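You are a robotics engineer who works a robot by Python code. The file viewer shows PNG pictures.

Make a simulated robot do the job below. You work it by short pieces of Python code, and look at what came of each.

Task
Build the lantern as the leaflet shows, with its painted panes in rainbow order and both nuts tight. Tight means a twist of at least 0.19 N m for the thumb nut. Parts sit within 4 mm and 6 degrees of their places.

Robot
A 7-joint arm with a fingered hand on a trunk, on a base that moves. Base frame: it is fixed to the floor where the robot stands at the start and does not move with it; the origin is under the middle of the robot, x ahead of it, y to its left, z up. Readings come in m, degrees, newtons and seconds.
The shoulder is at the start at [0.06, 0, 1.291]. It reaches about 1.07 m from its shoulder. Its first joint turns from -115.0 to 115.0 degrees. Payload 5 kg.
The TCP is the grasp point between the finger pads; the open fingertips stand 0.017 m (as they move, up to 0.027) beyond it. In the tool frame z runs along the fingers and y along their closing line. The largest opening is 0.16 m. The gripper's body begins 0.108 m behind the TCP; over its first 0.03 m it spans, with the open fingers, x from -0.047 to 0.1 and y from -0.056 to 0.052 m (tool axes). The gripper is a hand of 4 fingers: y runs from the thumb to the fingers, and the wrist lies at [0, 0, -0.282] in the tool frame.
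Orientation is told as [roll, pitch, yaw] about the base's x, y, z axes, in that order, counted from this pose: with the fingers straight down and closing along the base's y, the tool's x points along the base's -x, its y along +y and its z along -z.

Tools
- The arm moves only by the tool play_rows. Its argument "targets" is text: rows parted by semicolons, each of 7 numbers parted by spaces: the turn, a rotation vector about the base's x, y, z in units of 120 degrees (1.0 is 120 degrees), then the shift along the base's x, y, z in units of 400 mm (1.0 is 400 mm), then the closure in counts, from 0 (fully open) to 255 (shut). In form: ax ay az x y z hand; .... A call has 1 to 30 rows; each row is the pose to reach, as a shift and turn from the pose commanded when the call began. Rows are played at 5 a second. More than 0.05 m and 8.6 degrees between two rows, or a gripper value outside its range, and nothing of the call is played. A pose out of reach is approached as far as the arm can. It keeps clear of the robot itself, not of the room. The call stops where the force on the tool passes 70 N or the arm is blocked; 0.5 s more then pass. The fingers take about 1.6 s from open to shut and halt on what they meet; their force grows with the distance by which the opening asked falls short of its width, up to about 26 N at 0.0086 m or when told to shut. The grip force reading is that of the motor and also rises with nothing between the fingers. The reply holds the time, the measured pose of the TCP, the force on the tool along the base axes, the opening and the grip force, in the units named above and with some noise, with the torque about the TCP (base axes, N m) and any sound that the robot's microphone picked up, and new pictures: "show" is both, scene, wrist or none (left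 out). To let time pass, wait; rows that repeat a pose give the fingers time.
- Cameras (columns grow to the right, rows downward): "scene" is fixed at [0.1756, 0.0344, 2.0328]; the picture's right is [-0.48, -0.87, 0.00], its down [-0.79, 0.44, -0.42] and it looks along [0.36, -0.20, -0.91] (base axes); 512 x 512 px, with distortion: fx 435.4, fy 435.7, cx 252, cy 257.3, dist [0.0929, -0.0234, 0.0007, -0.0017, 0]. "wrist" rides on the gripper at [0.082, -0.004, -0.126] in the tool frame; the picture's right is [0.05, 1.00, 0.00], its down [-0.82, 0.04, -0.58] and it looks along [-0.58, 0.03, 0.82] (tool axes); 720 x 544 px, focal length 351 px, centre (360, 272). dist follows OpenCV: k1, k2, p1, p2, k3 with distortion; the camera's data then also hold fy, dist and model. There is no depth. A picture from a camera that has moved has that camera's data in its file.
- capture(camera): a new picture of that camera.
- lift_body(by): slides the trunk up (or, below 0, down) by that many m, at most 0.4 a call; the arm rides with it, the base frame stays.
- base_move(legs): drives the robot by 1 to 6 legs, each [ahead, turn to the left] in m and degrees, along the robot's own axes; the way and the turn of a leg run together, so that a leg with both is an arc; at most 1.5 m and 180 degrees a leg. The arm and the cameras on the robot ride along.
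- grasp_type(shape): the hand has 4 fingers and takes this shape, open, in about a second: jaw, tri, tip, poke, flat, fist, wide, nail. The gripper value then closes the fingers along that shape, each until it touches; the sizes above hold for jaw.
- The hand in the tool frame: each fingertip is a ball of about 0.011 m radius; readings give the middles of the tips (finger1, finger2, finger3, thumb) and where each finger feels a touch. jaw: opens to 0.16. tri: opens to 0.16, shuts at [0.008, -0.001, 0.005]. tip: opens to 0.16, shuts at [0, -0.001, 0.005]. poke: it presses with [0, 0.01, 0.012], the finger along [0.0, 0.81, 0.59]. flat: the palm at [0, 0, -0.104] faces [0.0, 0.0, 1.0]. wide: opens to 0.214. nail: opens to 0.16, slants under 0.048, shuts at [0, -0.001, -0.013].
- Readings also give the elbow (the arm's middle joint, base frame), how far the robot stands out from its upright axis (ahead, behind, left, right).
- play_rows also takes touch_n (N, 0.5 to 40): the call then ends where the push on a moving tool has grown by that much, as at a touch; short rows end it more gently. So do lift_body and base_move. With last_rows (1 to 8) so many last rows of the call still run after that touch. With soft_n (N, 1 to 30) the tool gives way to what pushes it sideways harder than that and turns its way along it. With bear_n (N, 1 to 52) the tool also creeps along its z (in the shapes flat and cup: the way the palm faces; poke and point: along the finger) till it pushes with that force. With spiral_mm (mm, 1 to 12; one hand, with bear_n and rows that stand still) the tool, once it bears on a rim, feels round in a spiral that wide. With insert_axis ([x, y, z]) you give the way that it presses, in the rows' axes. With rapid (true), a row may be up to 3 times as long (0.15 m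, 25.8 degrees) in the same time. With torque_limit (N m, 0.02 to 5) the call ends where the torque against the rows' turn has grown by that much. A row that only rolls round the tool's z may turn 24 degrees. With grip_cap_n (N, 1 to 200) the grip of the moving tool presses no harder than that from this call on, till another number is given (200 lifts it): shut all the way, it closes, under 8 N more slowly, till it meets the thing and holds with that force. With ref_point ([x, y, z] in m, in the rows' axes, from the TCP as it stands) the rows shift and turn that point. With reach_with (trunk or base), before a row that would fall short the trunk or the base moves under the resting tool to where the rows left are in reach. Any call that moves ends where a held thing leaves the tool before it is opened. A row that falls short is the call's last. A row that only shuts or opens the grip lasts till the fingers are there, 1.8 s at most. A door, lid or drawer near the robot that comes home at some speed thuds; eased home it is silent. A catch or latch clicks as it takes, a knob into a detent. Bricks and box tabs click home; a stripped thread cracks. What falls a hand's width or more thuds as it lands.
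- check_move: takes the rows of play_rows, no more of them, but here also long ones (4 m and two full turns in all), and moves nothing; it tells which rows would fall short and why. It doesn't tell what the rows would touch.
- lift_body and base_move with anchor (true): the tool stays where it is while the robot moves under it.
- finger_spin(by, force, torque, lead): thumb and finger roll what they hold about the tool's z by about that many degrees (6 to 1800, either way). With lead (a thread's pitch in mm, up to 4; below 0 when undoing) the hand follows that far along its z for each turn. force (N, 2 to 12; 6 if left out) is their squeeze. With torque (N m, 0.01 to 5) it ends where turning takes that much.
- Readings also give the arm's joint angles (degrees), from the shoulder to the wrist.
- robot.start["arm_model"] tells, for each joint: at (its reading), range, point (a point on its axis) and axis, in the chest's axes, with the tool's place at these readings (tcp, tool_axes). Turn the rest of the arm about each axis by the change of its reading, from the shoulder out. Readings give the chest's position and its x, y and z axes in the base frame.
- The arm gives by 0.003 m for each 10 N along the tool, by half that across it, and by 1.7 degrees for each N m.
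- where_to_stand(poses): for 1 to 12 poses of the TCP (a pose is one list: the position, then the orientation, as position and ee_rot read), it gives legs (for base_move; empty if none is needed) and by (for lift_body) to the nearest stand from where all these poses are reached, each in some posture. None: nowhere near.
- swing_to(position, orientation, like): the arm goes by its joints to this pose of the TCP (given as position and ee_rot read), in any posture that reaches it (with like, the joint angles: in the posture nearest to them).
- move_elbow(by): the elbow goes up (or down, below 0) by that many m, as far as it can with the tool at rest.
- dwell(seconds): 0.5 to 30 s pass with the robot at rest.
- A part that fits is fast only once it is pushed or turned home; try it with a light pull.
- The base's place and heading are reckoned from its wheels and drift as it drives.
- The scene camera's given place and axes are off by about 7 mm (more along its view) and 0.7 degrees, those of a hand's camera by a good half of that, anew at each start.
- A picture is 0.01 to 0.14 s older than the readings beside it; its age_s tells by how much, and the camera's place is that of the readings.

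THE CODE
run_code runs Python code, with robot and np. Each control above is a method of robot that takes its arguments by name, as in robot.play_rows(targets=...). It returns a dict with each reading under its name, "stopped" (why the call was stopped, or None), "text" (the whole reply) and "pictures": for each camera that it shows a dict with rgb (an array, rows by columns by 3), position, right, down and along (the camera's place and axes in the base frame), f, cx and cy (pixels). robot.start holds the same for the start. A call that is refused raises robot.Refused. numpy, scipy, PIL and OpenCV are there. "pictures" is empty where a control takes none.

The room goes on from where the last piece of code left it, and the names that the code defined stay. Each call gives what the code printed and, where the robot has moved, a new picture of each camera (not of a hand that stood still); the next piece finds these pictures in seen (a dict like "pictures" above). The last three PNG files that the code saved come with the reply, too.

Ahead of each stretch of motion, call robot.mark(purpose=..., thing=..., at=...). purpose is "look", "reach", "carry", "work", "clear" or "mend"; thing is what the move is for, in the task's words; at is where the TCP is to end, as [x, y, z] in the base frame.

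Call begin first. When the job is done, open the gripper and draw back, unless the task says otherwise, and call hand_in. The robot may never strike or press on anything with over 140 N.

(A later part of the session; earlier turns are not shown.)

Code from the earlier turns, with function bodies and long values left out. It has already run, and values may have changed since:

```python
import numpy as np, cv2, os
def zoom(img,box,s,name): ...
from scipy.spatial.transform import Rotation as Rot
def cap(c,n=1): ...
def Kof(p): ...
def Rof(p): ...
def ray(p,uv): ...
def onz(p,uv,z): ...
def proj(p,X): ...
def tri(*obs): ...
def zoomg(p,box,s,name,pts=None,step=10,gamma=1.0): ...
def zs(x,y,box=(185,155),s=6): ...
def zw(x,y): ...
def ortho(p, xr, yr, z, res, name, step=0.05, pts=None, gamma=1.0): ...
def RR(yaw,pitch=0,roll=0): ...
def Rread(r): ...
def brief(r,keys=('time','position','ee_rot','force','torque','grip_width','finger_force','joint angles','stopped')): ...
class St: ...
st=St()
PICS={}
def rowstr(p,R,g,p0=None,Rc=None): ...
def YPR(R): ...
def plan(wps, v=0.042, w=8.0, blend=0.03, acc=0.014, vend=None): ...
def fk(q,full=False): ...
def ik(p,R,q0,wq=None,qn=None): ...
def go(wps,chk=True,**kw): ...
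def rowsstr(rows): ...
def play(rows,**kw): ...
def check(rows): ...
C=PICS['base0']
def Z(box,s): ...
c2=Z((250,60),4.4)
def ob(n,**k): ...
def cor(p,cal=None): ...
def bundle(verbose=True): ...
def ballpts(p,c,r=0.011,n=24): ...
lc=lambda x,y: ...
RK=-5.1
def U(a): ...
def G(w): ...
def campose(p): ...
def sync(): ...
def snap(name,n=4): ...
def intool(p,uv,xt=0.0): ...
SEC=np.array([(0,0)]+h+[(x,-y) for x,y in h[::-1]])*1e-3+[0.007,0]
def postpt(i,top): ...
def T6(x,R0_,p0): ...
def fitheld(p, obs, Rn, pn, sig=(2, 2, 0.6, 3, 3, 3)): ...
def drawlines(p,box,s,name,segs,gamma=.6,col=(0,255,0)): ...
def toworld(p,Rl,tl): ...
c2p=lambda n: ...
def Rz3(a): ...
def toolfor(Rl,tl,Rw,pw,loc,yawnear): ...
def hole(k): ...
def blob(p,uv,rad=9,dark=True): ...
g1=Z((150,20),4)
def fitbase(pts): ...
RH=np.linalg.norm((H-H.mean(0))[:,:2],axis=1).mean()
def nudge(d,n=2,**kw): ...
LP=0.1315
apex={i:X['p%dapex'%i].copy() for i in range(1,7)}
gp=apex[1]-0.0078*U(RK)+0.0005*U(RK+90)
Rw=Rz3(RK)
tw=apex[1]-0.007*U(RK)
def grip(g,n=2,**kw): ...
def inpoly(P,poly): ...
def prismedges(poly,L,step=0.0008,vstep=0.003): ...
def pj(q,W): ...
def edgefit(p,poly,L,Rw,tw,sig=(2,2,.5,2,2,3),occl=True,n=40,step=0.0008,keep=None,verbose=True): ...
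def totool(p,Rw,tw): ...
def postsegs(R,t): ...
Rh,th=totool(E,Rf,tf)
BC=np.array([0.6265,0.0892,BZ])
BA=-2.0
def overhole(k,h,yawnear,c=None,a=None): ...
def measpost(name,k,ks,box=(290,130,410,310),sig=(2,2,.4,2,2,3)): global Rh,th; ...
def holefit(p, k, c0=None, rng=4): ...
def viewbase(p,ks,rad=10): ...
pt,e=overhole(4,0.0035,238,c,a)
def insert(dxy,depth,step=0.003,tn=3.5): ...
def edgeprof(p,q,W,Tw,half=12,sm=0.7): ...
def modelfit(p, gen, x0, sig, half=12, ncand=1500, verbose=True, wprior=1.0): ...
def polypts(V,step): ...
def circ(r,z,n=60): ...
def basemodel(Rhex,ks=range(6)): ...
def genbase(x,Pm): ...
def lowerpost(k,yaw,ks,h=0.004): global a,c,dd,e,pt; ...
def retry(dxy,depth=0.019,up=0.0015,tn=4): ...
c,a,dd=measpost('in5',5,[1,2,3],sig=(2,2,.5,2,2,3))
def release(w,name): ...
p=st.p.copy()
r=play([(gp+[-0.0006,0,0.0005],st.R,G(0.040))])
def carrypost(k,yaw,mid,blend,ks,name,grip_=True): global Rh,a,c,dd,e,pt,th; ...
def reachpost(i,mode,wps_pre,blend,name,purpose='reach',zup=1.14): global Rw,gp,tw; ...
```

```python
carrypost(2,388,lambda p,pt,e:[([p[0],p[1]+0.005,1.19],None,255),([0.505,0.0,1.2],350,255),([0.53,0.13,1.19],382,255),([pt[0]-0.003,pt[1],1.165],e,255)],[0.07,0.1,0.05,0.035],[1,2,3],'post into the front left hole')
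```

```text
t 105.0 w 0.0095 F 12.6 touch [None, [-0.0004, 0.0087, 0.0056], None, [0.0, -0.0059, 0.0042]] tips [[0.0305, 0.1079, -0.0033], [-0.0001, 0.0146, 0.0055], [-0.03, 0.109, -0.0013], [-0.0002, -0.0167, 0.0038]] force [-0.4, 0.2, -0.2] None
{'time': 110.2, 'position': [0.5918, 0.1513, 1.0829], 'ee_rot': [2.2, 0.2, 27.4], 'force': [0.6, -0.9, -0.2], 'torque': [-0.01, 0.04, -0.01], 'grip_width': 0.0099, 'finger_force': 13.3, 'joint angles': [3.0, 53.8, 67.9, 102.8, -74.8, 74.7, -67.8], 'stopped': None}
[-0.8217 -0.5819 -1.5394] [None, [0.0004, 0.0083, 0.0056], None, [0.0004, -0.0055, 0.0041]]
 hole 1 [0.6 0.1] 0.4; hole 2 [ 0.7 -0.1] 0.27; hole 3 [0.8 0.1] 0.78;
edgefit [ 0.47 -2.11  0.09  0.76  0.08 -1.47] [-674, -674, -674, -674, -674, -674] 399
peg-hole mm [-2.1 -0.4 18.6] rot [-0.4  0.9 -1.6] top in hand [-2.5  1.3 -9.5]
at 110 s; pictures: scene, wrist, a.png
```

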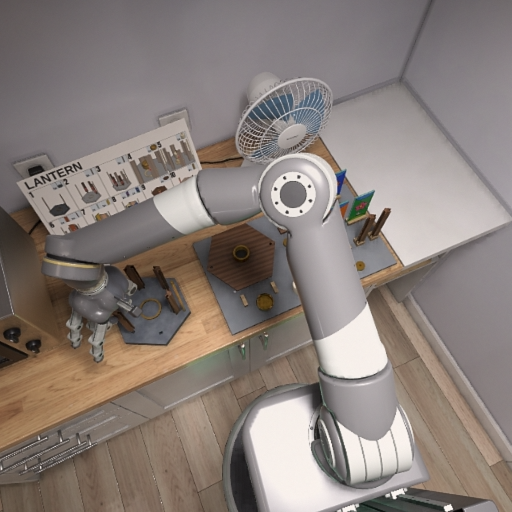

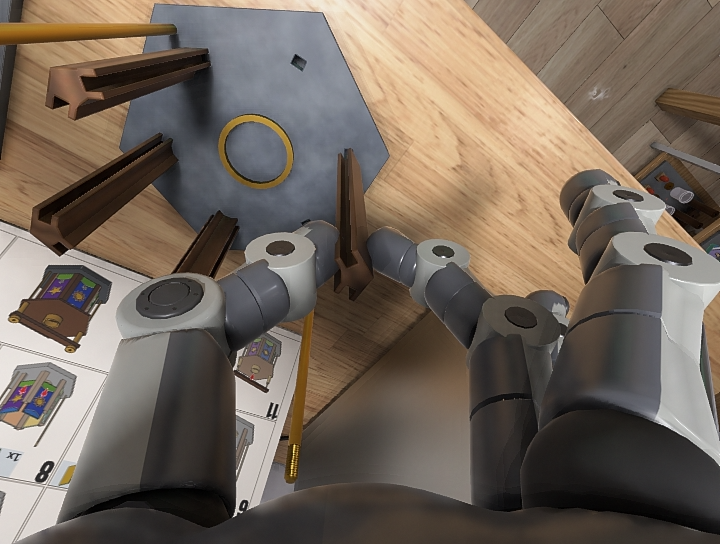

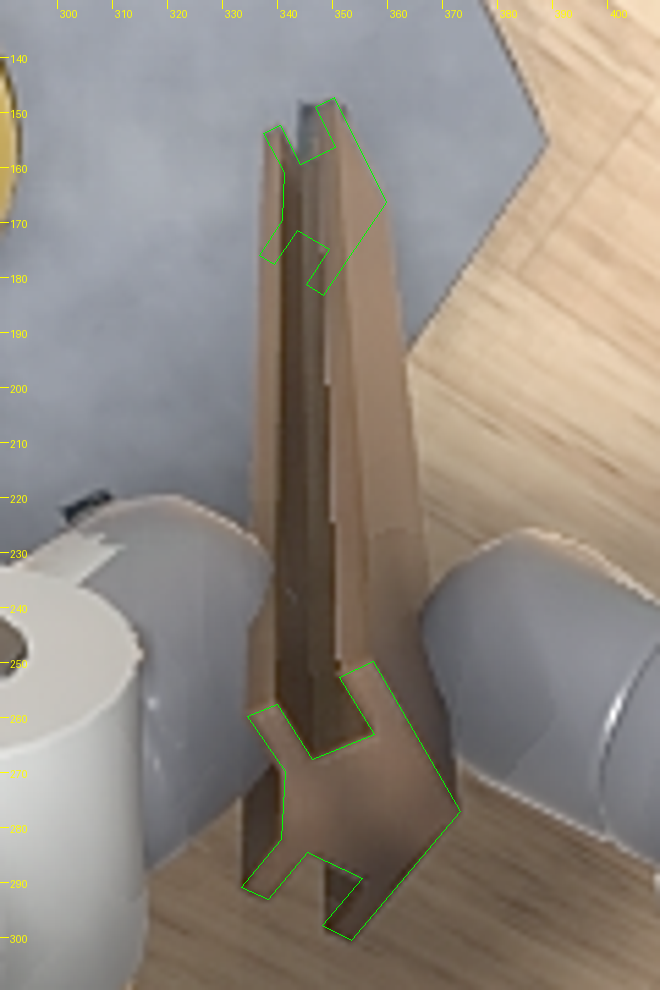

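```python
def genbase2(x,Rhex,ri,ro,zr,ks):
    Pm=basemodel(Rhex,ks); c1_=circ(ri,zr);c2_=circ(ro,zr)
    P=np.vstack([Pm[0],c1_[0],c2_[0]]);T=np.vstack([Pm[1],c1_[1],c2_[1]]);R=Rz3(BA+x[3]); return P@R.T+BC+x[:3]*1e-3,T@R.T
Pm0=basemodel(0.1,[]); Pmh=basemodel(0.1,range(6)); nh=len(Pm0[0])
def gcal(x,ks=None):
    P=Pmh[0].copy();P[:nh]*=x[3]/100; c1_=circ(x[4]*1e-3,x[6]*1e-3);c2_=circ(x[5]*1e-3,x[6]*1e-3)
    P=np.vstack([P,c1_[0],c2_[0]]);T=np.vstack([Pmh[1],c1_[1],c2_[1]]);R=Rz3(BA); return P@R.T+BC+x[:3]*1e-3,T@R.T
for nm in ['base0','over0','near0','over5','near5']:
    print(nm,end=' '); modelfit(PICS[nm],gcal,[0,0,0,104,23.5,28,3],(1.5,1.5,2,1,1,1,2),half=8,ncand=800)
```

```text
base0 fit [  0.79   0.32   0.75 104.62  22.91  28.69   1.86] [-1071, -1071, -1071] 495
over0 fit [  0.33   0.62   0.24 104.19  23.52  28.2    4.71] [-1309, -1309, -1309] 495
near0 fit [  0.15  -0.61   0.14 104.28  23.53  28.22   4.81] [-1070, -1070, -1069] 495
over5 fit [  0.09   0.43   0.95 104.47  23.48  28.09   5.49] [-1082, -1082, -1082] 495
near5 fit [ -1.06  -0.57   0.71 104.07  23.39  27.93   5.28] [-994, -994, -994] 495
at 110 s; pictures: none, as the robot has not moved
```

```python
def viewbase(p,ks,ring=True):
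    Pm=basemodel(0.1042,ks); P,T=Pm
    if ring:
        c1_=circ(.0235,.0048);c2_=circ(.0282,.0048); P=np.vstack([P,c1_[0],c2_[0]]);T=np.vstack([T,c1_[1],c2_[1]])
    x=modelfit(p,lambda x:genbase(x,(P,T)),np.zeros(4),(1.5,1.5,1,.15),half=8,ncand=400); return BC+x[:3]*1e-3,BA+x[3]
c,a=viewbase(PICS['over2'],[3])
lowerpost(2,388,[3])
```

```text
fit [0.66 0.39 0.84 0.04] [-591, -591, -591] 314
[-0.1224  2.1324  1.7216] [None, [0.0007, 0.0084, 0.0052], None, [-0.0002, -0.0063, 0.0043]] [-0.1, -0.3, -0.7]
fit [-0.1   1.59  1.84 -0.01] [-536, -536, -536] 314
edgefit [-0.07 -0.13  0.06  0.09 -0.02 -0.21] [-732, -732, -732, -732, -732, -732] 427
peg-hole mm [0.6 1.3 4.8] rot [ 0.1  0.1 -0.1] top in hand [-2.6  1.2 -9.5]
at 111 s; pictures: scene, wrist, a.png
```

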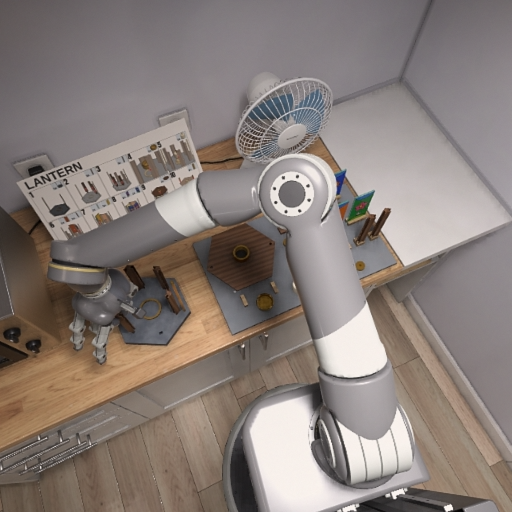

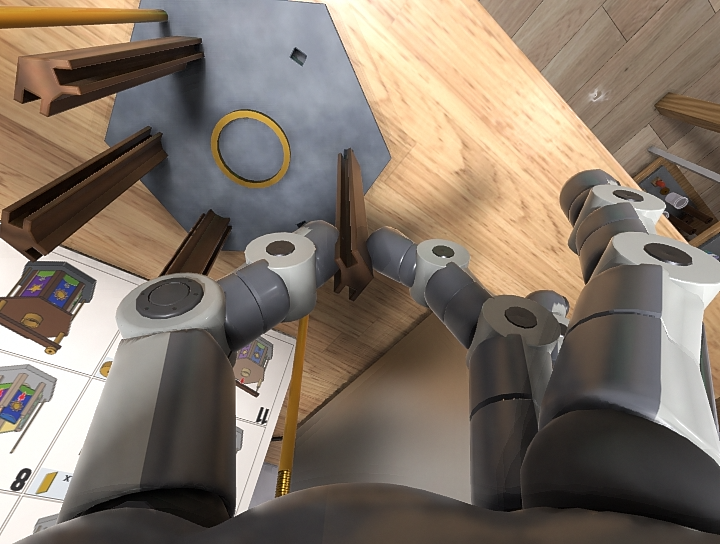

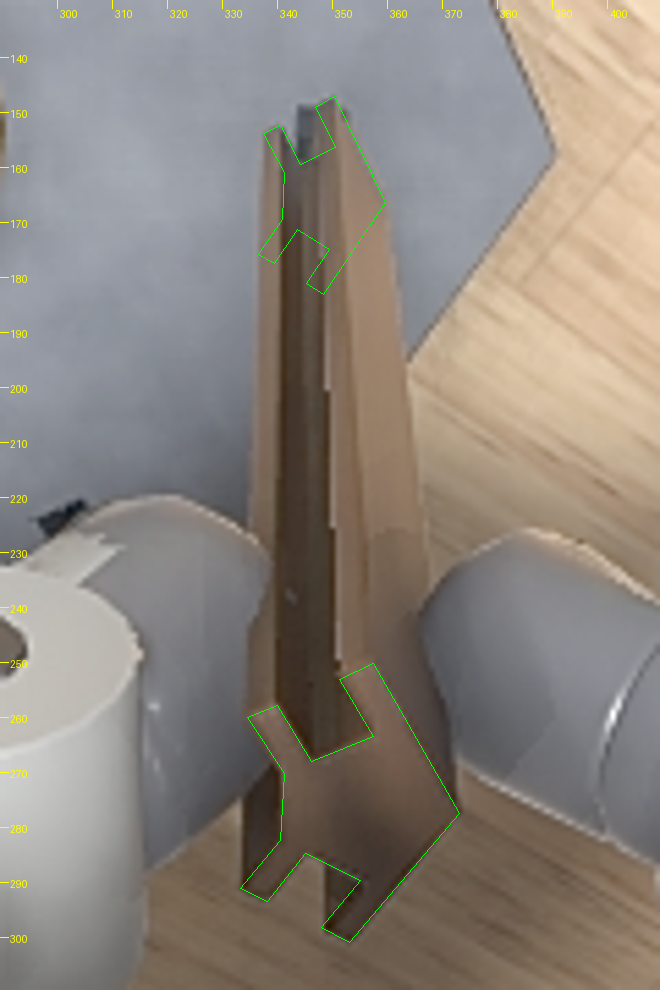

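```python
def holeseg(k,c,a): return np.array([c+(RH+s*.0033)*U(a+60*k)+t*.00455*U(a+60*k+90) for s,t in[(1,1),(-1,1),(-1,-1),(1,-1),(1,1)]])
def pegseg(p): R,t=toworld(p,Rh,th); return np.array([[s*.0028,u*.004,-0.1445] for s,u in[(1,1),(-1,1),(-1,-1),(1,-1),(1,1)]])@R.T+t
drawlines(PICS['near2'],(325,135,395,185),14,'a.png',[holeseg(2,c,a),pegseg(PICS['near2'])])
c0,a0=viewbase(PICS['over2'],[3]); drawlines(PICS['over2'],(325,135,395,185),14,'b.png',[holeseg(2,c0,a0)])
```

```text
fit [0.66 0.39 0.84 0.04] [-591, -591, -591] 314
at 111 s; pictures: a.png, b.png
```

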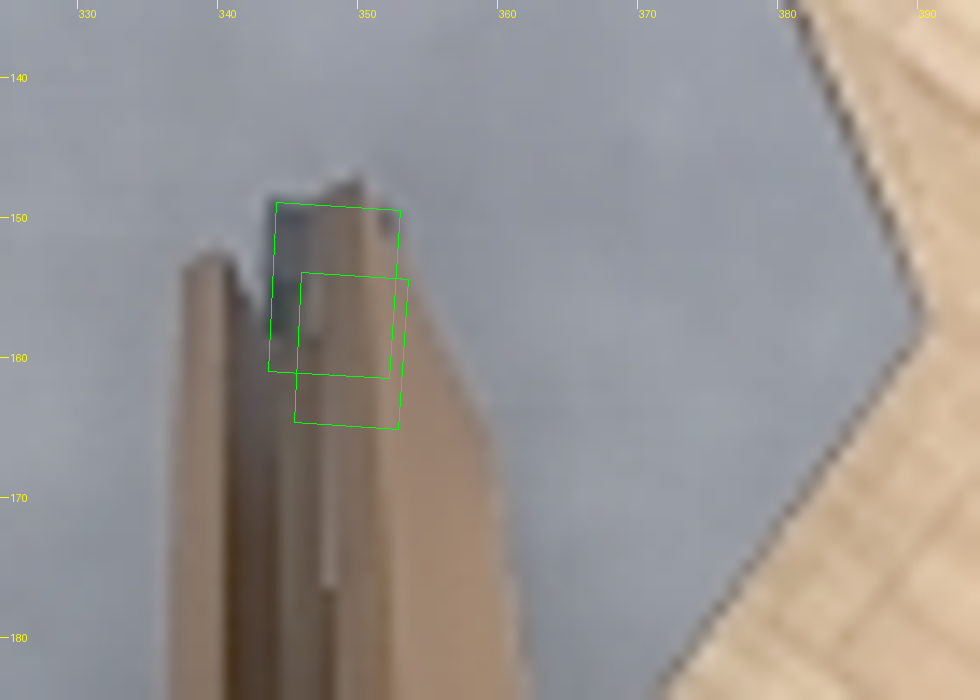

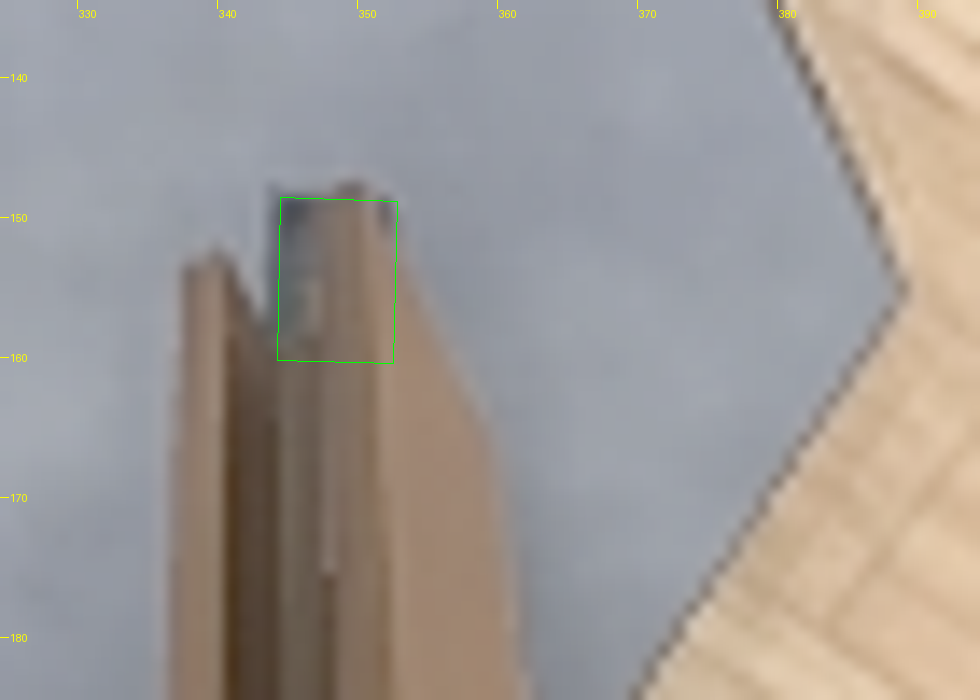

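```python
r=insert(-dd*0.9,0.025,tn=5)
c,a,dd=measpost('in2',2,[3],sig=(2,2,.3,2,2,3))
```

```text
moved [  0.6  -2.  -22.5] [-0.6, -0.2, 1.7] 12.6 stopped in row 10: the force on the tool changed by as much as was asked; the commanded pose now lies on the row's line, as far along as the tool got None
fit [-0.31 -0.09  0.9  -0.01] [-546, -546, -546] 314
edgefit [ 0.27 -0.32  0.17  0.54  0.34 -0.1 ] [-715, -715, -715, -715, -715, -715] 416
peg-hole mm [  0.8  -0.2 -16.6] rot [-0.5  0.3 -0.2] top in hand [-2.9  1.5 -9.7]
at 114 s; pictures: scene, wrist, a.png
```

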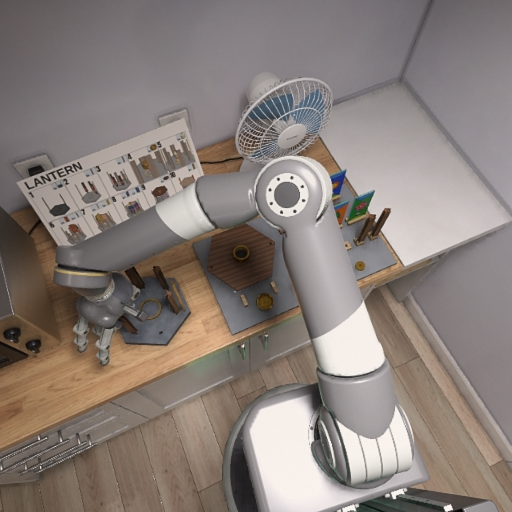

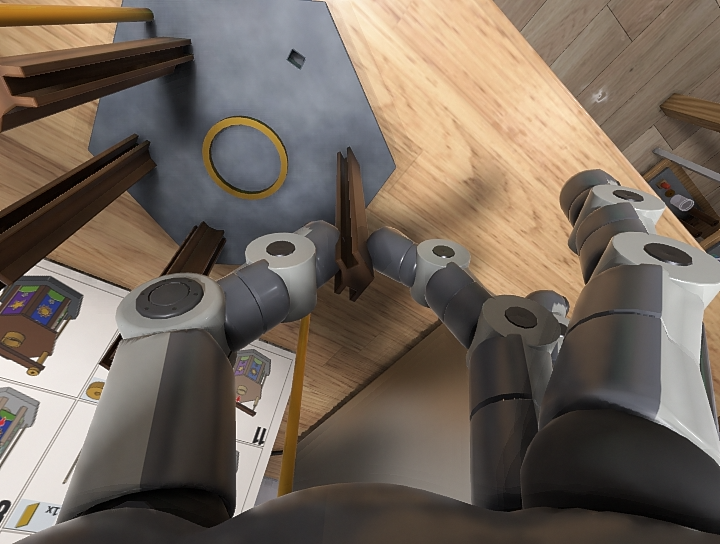

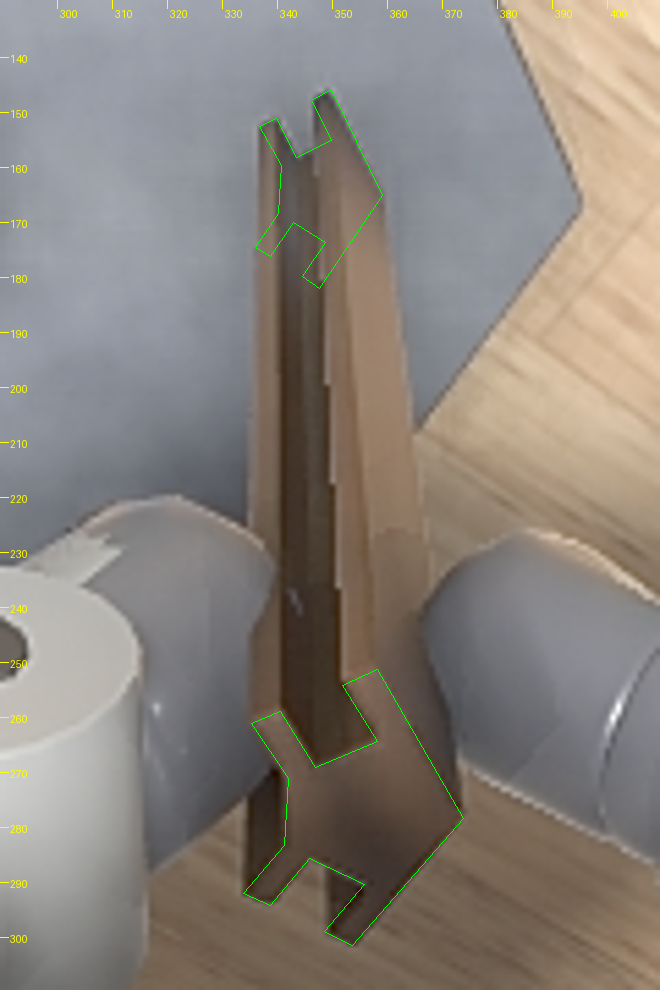

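```python
print(tri((cor(PICS['over4']),(322+205/10-.5,335+488/10-.5)),(cor(PICS['over5']),(281.5,471)),(cor(C),c2(68,692))))
print(tri((cor(PICS['over0']),g1(319,105)),(cor(PICS['over2']),(290.5,479)),(cor(C),c2(977,1212)),(cor(PICS['near0']),(168,77))))
r=release(0.036,'post in the front left hole'); assert r['grip_width']>0.028
P=snap('rel2',3)
p=st.p.copy()
reachpost(5,'rad',[([p[0],p[1],1.20],386,G(0.036)),([0.53,-0.3,1.18],285,G(0.036))],[0.03,0.08],'post for the front hole')
```

```text
(array([0.5791, 0.0136, 1.1356]), [0.000802254419492015, 0.0005461988856064292, 0.0003513389999467782])
(array([0.6737, 0.1647, 1.1345]), [0.0007094470045862686, 9.327193972316088e-05, 0.0005178198396720642, 0.00037939675950939033])
released 115.5 0.0362 [0.0, 0.0, -0.2]
{'time': 120.8, 'position': [0.5223, -0.5086, 1.0557], 'ee_rot': [-0.1, 0.0, -95.0], 'force': [0.2, -0.3, -0.2], 'torque': [0.01, -0.02, 0.0], 'grip_width': 0.0362, 'finger_force': 0.1, 'joint angles': [70.5, 46.5, 54.3, 104.3, -63.5, 64.0, -21.2], 'stopped': None}
edgefit [ 0.73 -1.24 -0.   -0.02 -0.22  0.68] [-783, -783, -783, -783, -783, -783] 411
hand - target [-2.5 -1.5  1.8] tool [-1.7 -2.3 -1.8]
at 121 s; pictures: scene, wrist, a.png
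```

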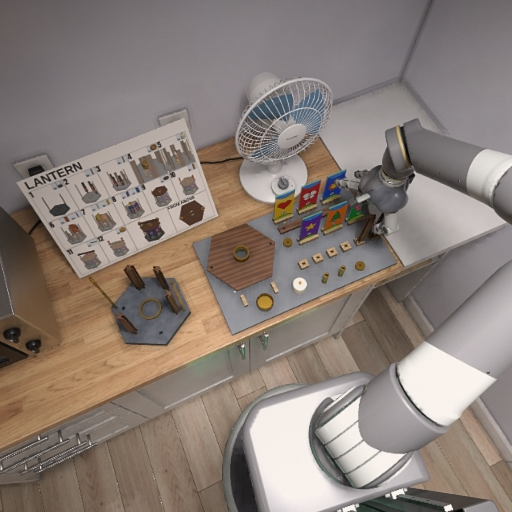

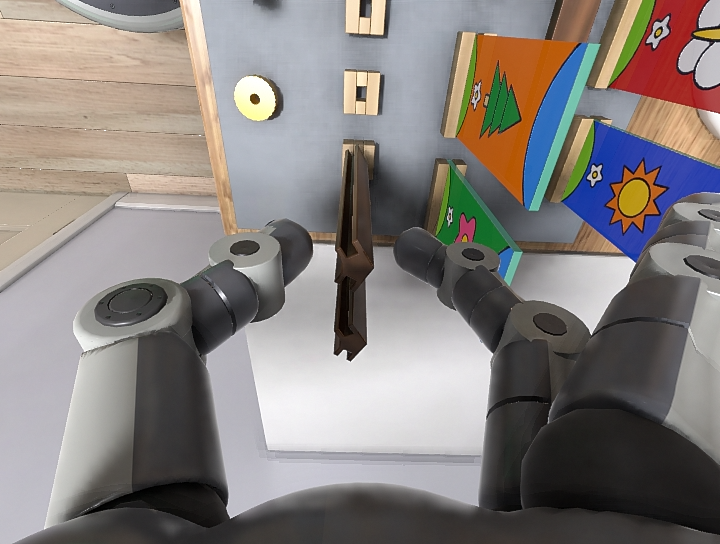

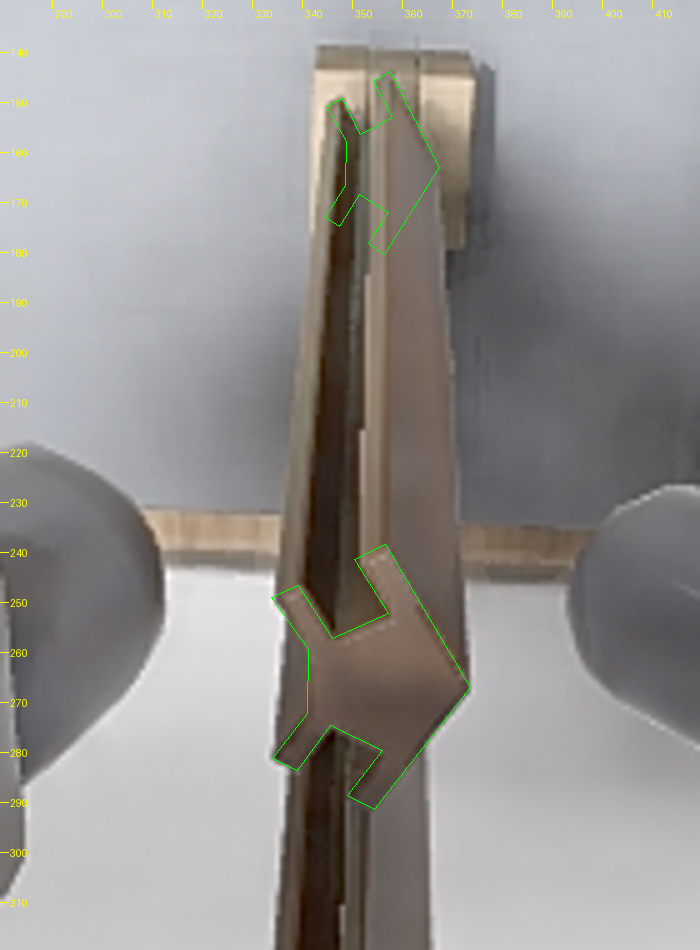

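```python
def centre(i,tol=0.0013):
    global Rw,tw,gp
    for it in range(2):
        d=st.R.T@(st.p-gp)
        if abs(d[0])<tol and abs(d[1])<0.0025: return
        play([(gp,st.R,st.g)]*2); sync(); t0=tw.copy()
        E=snap('c',3); Rw,tw=edgefit(E,SEC,LP,Rw,np.r_[tw[:2],1.065],sig=(2,2,.2,.5,.5,1.5)); gp[:2]+=(tw-t0)[:2]; print('tool err',(st.R.T@(st.p-gp)*1e3).round(1))
centre(5)
assert abs((st.R.T@(st.p-gp))[0])<0.0015
carrypost(3,448,lambda p,pt,e:[([p[0],p[1]+0.005,1.19],None,255),([0.50,-0.05,1.2],410,255),([0.515,0.07,1.19],442,255),([pt[0]-0.003,pt[1],1.165],e,255)],[0.07,0.1,0.04,0.025],[1],'post into the front hole')
```

```text
edgefit [-1.72  1.21 -0.04  0.26  0.05  0.14] [-770, -770, -770, -770, -770, -770] 410
tool err [-0.1 -0.   2.1]
t 123.6 w 0.0114 F 12.9 touch [None, [-0.0003, 0.0054, 0.0063], None, [0.0001, -0.0084, 0.0034]] tips [[0.0303, 0.1064, -0.0023], [0.0006, 0.0134, 0.0055], [-0.0298, 0.1071, -0.0023], [-0.0001, -0.018, 0.003]] force [0.5, -0.6, -0.5] None
{'time': 130.9, 'position': [0.5598, 0.094, 1.0817], 'ee_rot': [2.0, -0.2, 87.1], 'force': [0.0, 0.1, -0.9], 'torque': [-0.01, 0.07, 0.01], 'grip_width': 0.0111, 'finger_force': 13.4, 'joint angles': [12.4, 51.2, 71.7, 112.2, -75.0, 73.9, -127.3], 'stopped': None}
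[4.3411 1.8415 2.241 ] [None, [0.0005, 0.0047, 0.0062], None, [0.0003, -0.0092, 0.0031]]
fit [-0.04  1.18  1.07  0.01] [-549, -549, -549] 314
edgefit [-2.43 -0.6   0.02  0.16 -1.03 -0.19] [-731, -731, -731, -731, -731, -731] 397
peg-hole mm [ 4.5  1.4 21.2] rot [ 0.1  0.9 -0.2] top in hand [ -0.7  -1.6 -12.4]
at 131 s; pictures: scene, wrist, a.png
```

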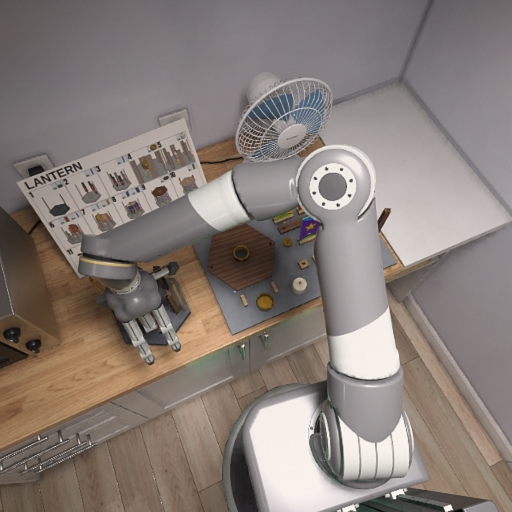

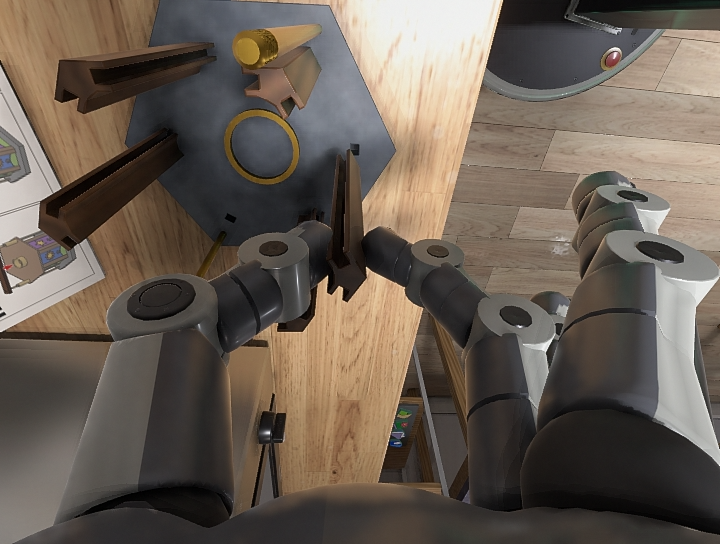

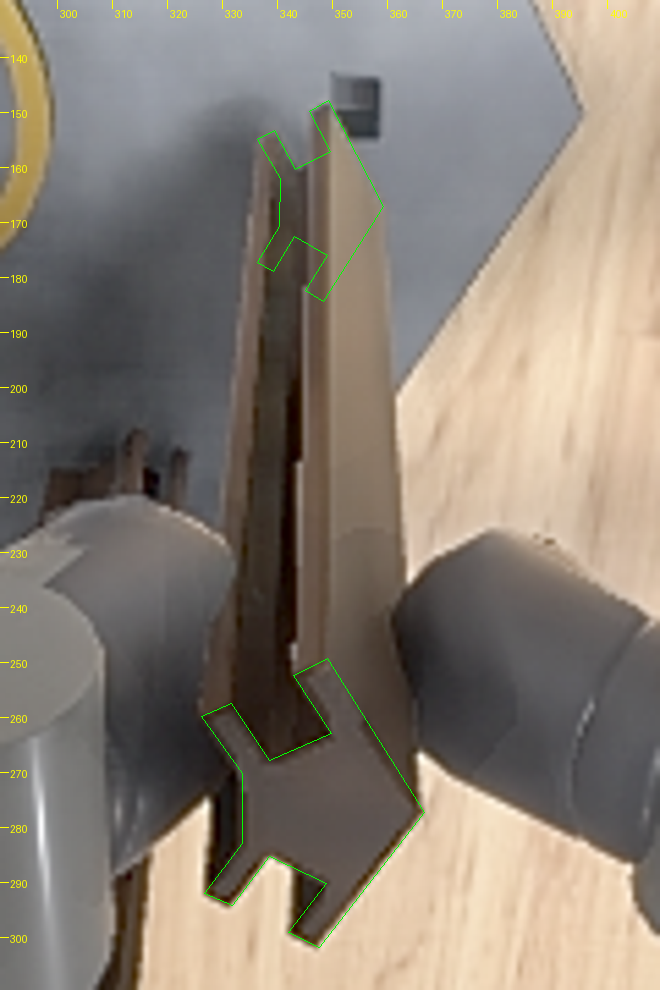

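```python
Rf,tf=edgefit(PICS['over3'],SEC,LP,*toworld(PICS['over3'],Rh,th),sig=(1,1,1.5,1,1,2)); Rh,th=totool(PICS['over3'],Rf,tf); print(th)
lowerpost(3,448,[1],h=0.003)
```

```text
edgefit [-0.17 -0.3  -0.12  0.11 -0.06 -0.37] [-775, -775, -775, -775, -775, -775] 392
[-0.001  -0.0018 -0.0123]
[-0.7163  0.6385 -2.2696] [None, [0.0005, 0.005, 0.0053], None, [0.0009, -0.0094, 0.0027]] [0.3, 0.1, 0.4]
fit [ 0.67 -0.51  0.94  0.09] [-543, -543, -543] 314
edgefit [ 0.08  0.25  0.05 -0.11  0.02  0.31] [-778, -778, -778, -778, -778, -778] 392
peg-hole mm [-1.5  2.3  0.9] rot [0.  0.  0.2] top in hand [ -0.7  -1.7 -12.3]
at 132 s; pictures: scene, wrist, a.png
```

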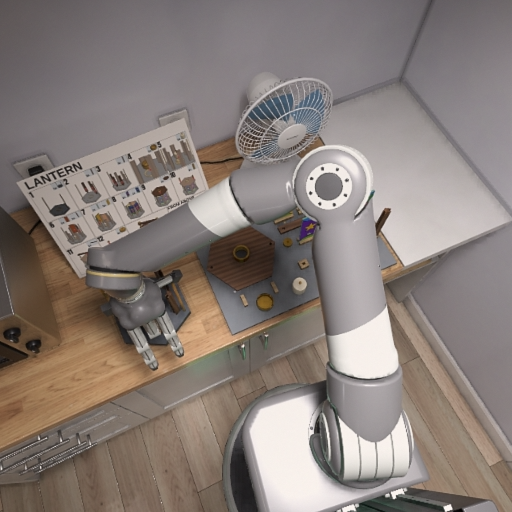

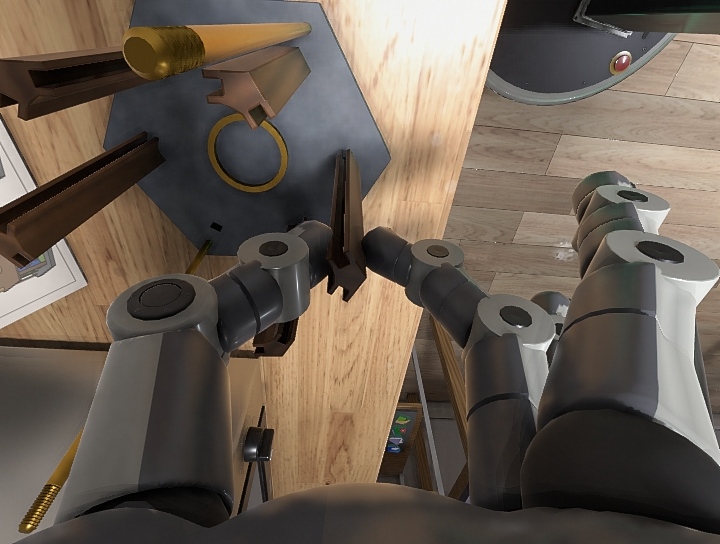

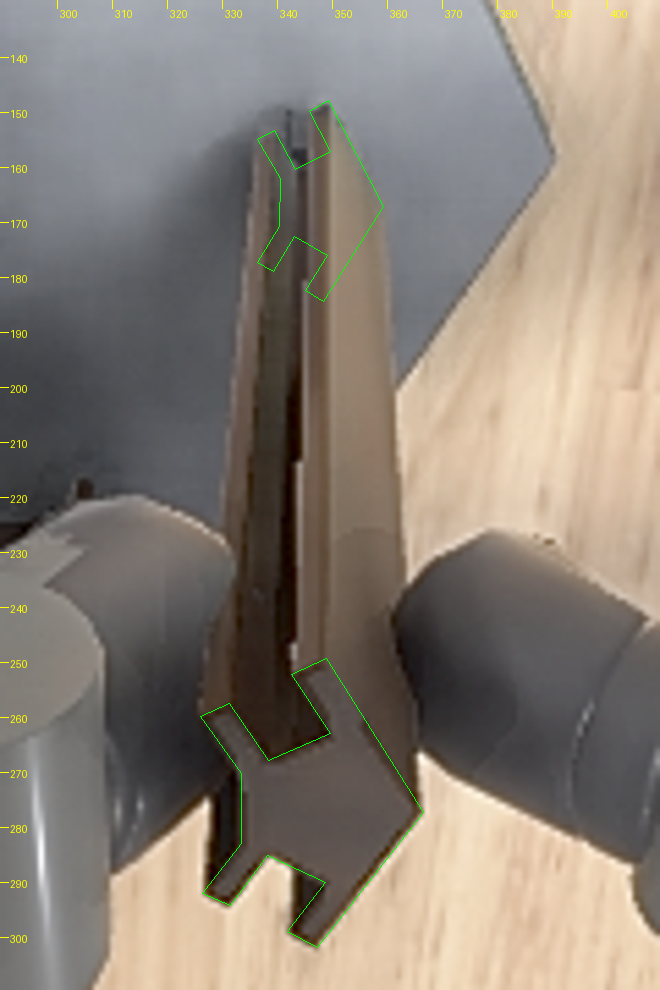

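```python
r=retry(-dd*0.8,depth=0.021,up=0.0005,tn=5)
c,a,dd=measpost('in3',3,[1],sig=(2,2,.3,2,2,3))
```

```text
moved [  0.7  -1.2 -15.1] [-0.2, 0.9, 0.8] 12.8 stopped in row 9: the force on the tool changed by as much as was asked; the commanded pose now lies on the row's line, as far along as the tool got
fit [0.28 1.   2.02 0.04] [-518, -518, -518] 314
edgefit [ 0.58 -0.05  0.1  -0.37  0.82 -0.27] [-782, -782, -782, -782, -782, -782] 392
peg-hole mm [  0.9   0.4 -15.2] rot [ 0.4 -0.8  0.1] top in hand [ -0.8  -1.1 -12.4]
at 134 s; pictures: scene, wrist, a.png
```

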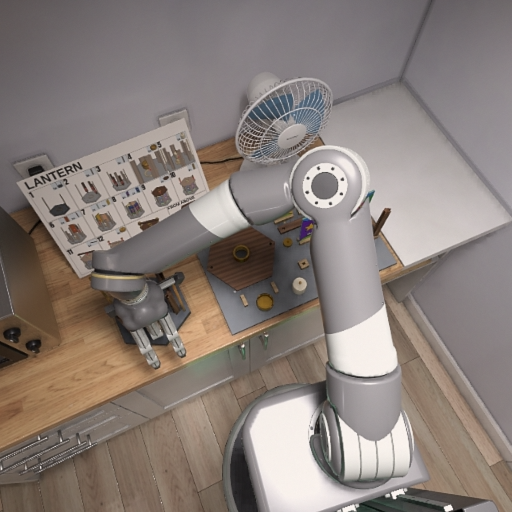

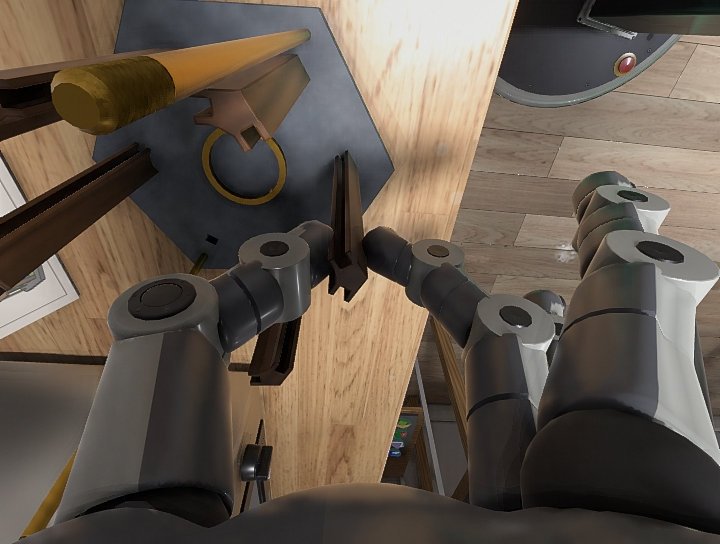

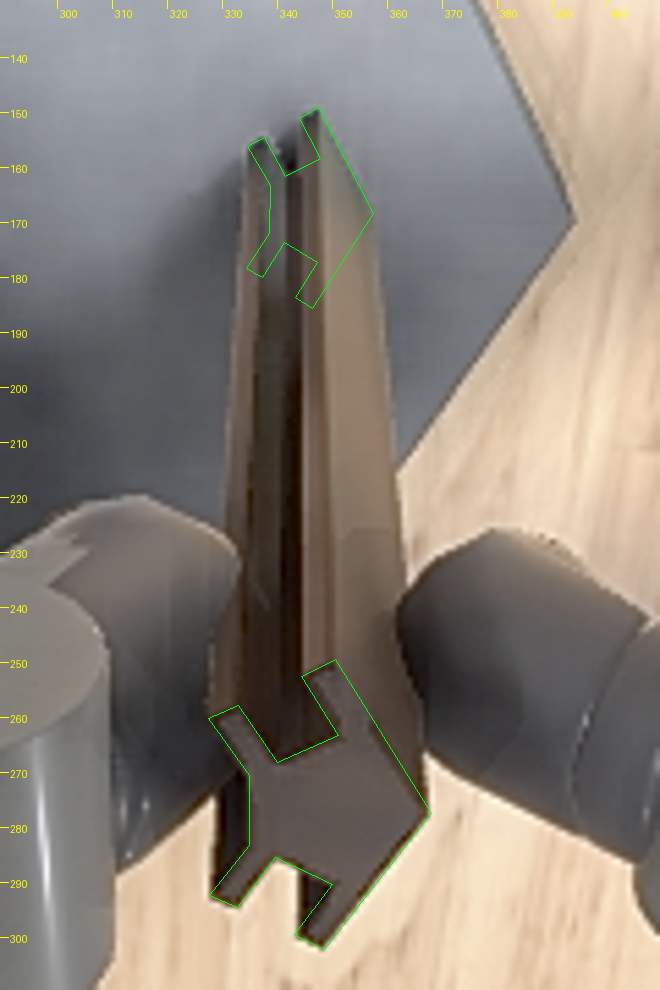

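```python
r=release(0.036,'post in the front hole'); assert r['grip_width']>0.028
P=snap('rel3',3)
p=st.p.copy()
pegc=apex[6]-0.007*U(RK)+[0.0005,-0.0005,0]
def diag(pegc): 
    g=pegc+0.0085*U(RK-120)+0.0015*U(RK-30); g[2]=1.055; return g
gp=diag(pegc); yaw=240+RK
robot.mark(purpose='reach',thing='post for the hole by the far rod',at=list(gp))
r=go([([p[0],p[1],1.20],446,G(0.036)),([0.52,-0.38,1.18],265,G(0.04)),([gp[0],gp[1],1.14],yaw,G(0.04)),(gp,yaw,G(0.04))],blend=[0.03,0.08,0.04],acc=0.012,w=12); sync(); brief(r)
E=snap('pre6',4); Rw,tw=edgefit(E,SEC,LP,Rz3(RK),pegc,sig=(2,2,.2,.5,.5,1.5)); gp=diag(tw.copy()); print('tool err',(st.R.T@(st.p-gp)*1e3).round(1))
drawlines(E,(280,130,440,320),5,'a.png',postsegs(Rw,tw))
```

```text
released 135.8 0.0361 [-0.1, -0.5, 0.2]
{'time': 141.8, 'position': [0.5148, -0.5605, 1.052], 'ee_rot': [-0.2, 0.3, -125.0], 'force': [-0.3, 0.7, 0.3], 'torque': [0.01, 0.0, 0.02], 'grip_width': 0.0385, 'finger_force': 0.1, 'joint angles': [65.5, 45.0, 42.8, 97.4, -53.5, 61.9, -2.8], 'stopped': None}
edgefit [-0.81  0.32 -0.09 -0.07 -0.25  0.48] [-918, -918, -918, -918, -918, -918] 359
tool err [-2.4  1.2  3.1]
at 142 s; pictures: scene, wrist, a.png
```

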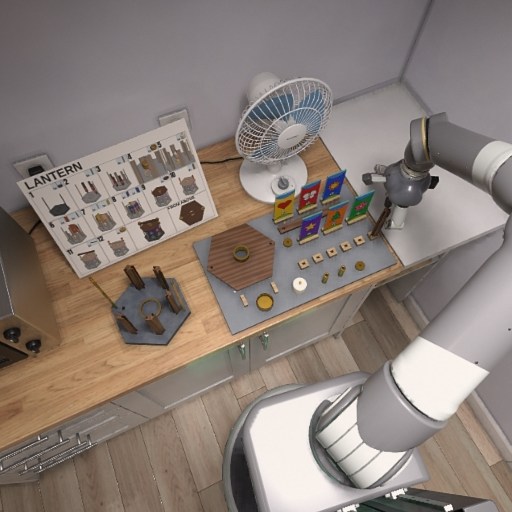

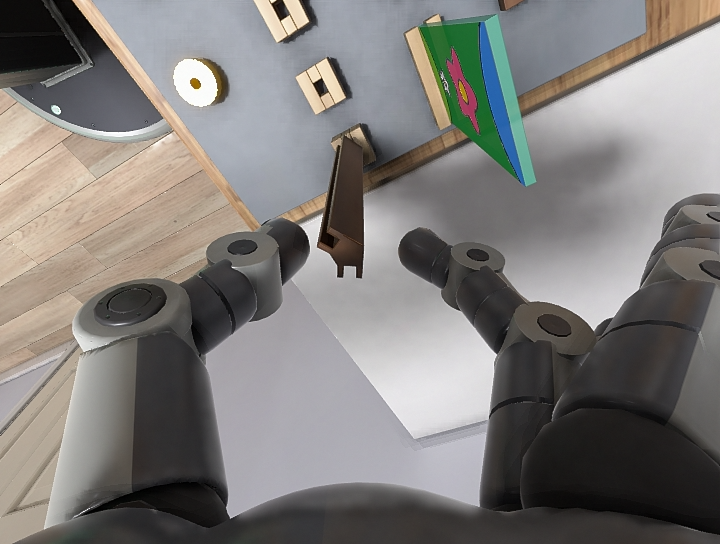

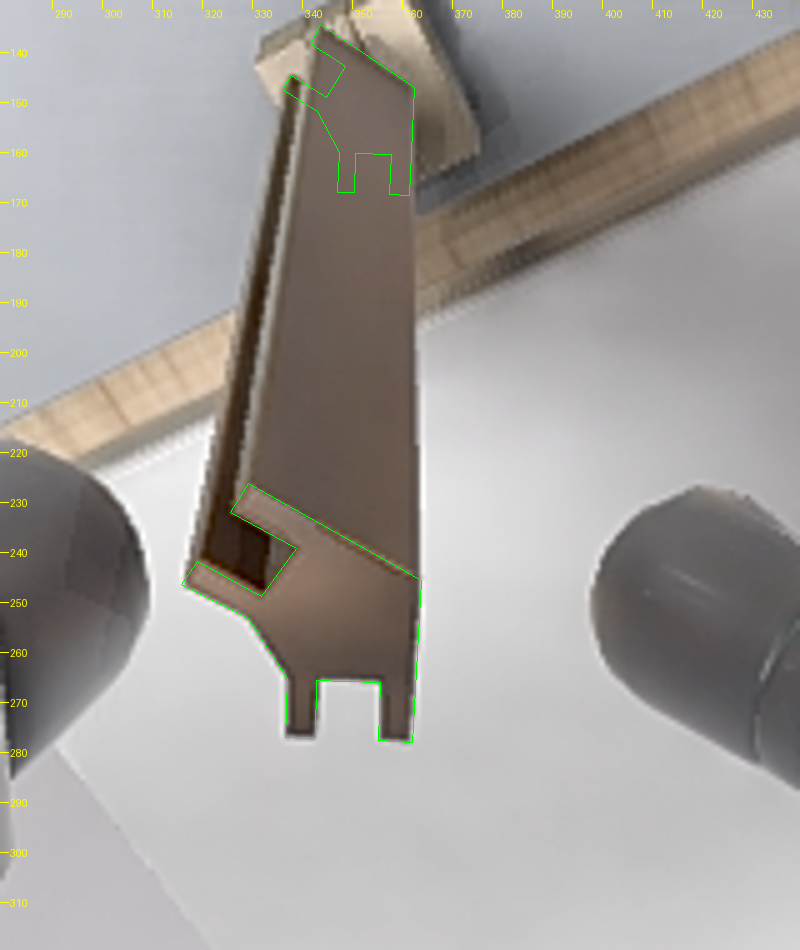

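```python
gp=gp+0.0005*st.R[:,0]
centre(6,tol=0.001)
assert abs((st.R.T@(st.p-gp))[0])<0.0014
r=grip(255,2,grip_cap_n=13)
E=snap('g6',3); Rw,tw=edgefit(E,SEC,LP,Rw,tw,sig=(2,2,.4,1.5,1.5,3)); Rh,th=totool(E,Rw,tw); print(th)
drawlines(E,(280,130,440,320),5,'a.png',postsegs(Rw,tw))
```

```text
edgefit [ 1.07 -0.81 -0.09 -0.02 -0.    0.14] [-906, -906, -906, -906, -906, -906] 359
tool err [-0.4 -0.1 -2. ]
t 144.3 w 0.0055 F 13.1 touch [None, [0.0003, 0.0059, 0.0063], None, [0.0003, -0.0039, 0.0041]] tips [[0.0303, 0.1141, -0.0069], [0.0006, 0.0143, 0.0061], [-0.0304, 0.1154, -0.0069], [-0.0001, -0.014, 0.0041]] force [0.0, -0.8, -0.1] None
edgefit [ 2.35 -0.79 -0.17  0.37  1.04 -1.  ] [-818, -818, -818, -818, -818, -818] 357
[ 0.009   0.0007 -0.0082]
at 144 s; pictures: scene, wrist, a.png
```

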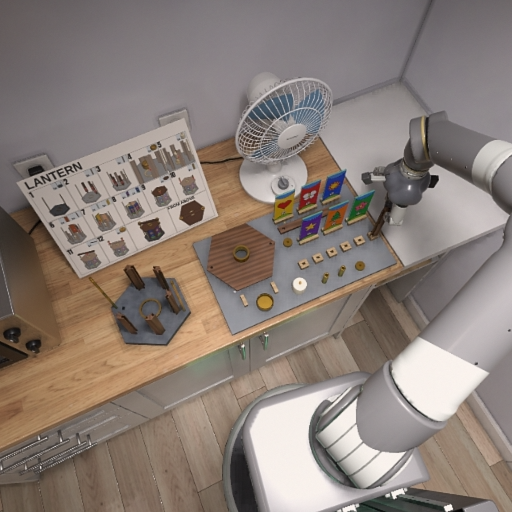

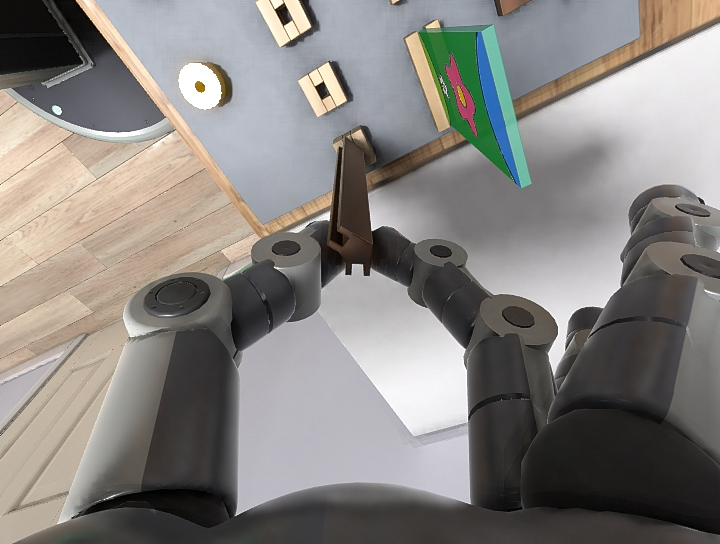

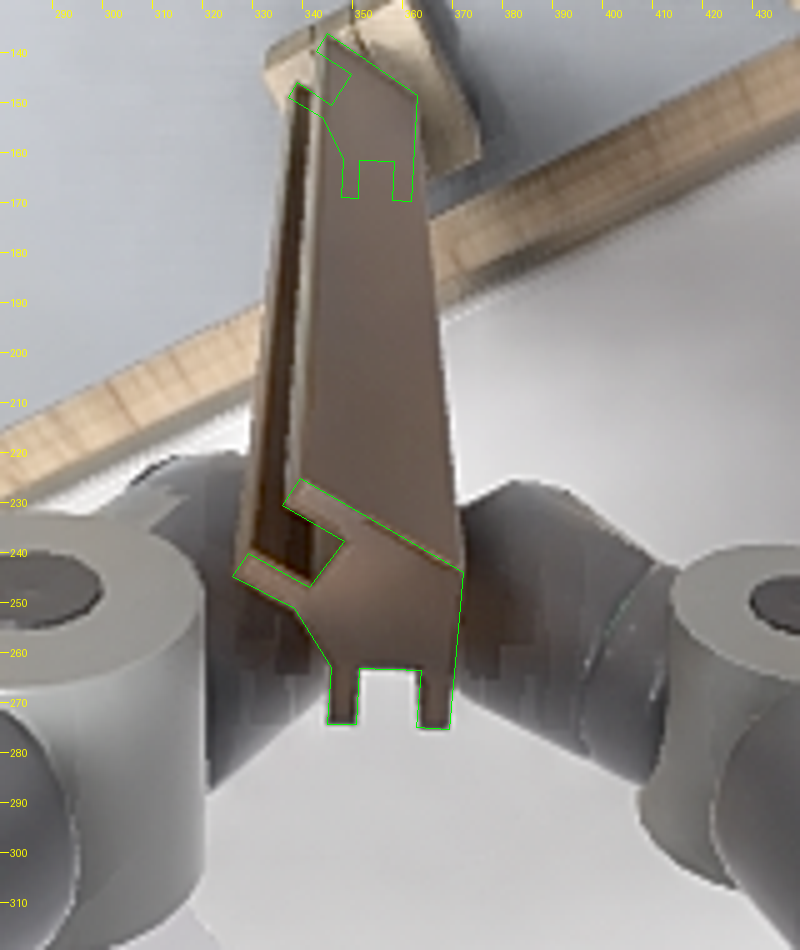

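```python
pt,e=overhole(1,0.016,298); p=st.p.copy(); off=-0.006*RR(*e)[:,0]; print(pt,e,off)
robot.mark(purpose='carry',thing='post into the hole by the far rod',at=list(pt-[0,0,.03]))
q=pt+off
wps=[(p+[0,0,0.03],None,255),([p[0],p[1]+0.01,1.20],None,255),([0.55,-0.30,1.23],255,255),([0.64,0.0,1.232],288,255),([q[0],q[1]-0.002,1.228],e,255),(q,e,255)]
r=go(wps,blend=[0.005,0.07,0.1,0.06,0.025],acc=0.009,w=8.4); sync(); brief(r); print((st.p-q)*1e3,r.get('touch'))
assert not r['stopped']
c,a,dd=measpost('over1',1,[],box=(290,110,430,330),sig=(2,2,.4,2,2,3))
```

```text
[0.668  0.1414 1.0799] [298.5686   0.404    0.755 ] [ 0.0029 -0.0053 -0.    ]
{'time': 150.4, 'position': [0.6694, 0.1397, 1.0808], 'ee_rot': [0.7, 0.5, -61.9], 'force': [-0.1, 0.2, 0.3], 'torque': [0.03, -0.02, 0.0], 'grip_width': 0.0055, 'finger_force': 12.7, 'joint angles': [-4.2, 51.5, 54.8, 90.5, -66.2, 72.9, 9.2], 'stopped': None}
[-0.976   2.1201 -0.4206] [None, [0.0002, 0.006, 0.0056], None, [0.0001, -0.0037, 0.0049]]
fit [ 0.89 -0.84 -0.43  0.07] [-602, -602, -602] 276
edgefit [ 0.45 -0.14  0.08  0.4   2.14  0.01] [-724, -724, -724, -724, -724, -724] 360
peg-hole mm [-2.  -6.1 16.1] rot [-1.6  1.3 -0.4] top in hand [ 9.1  1.2 -8.3]
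at 150 s; pictures: scene, wrist, a.png
```

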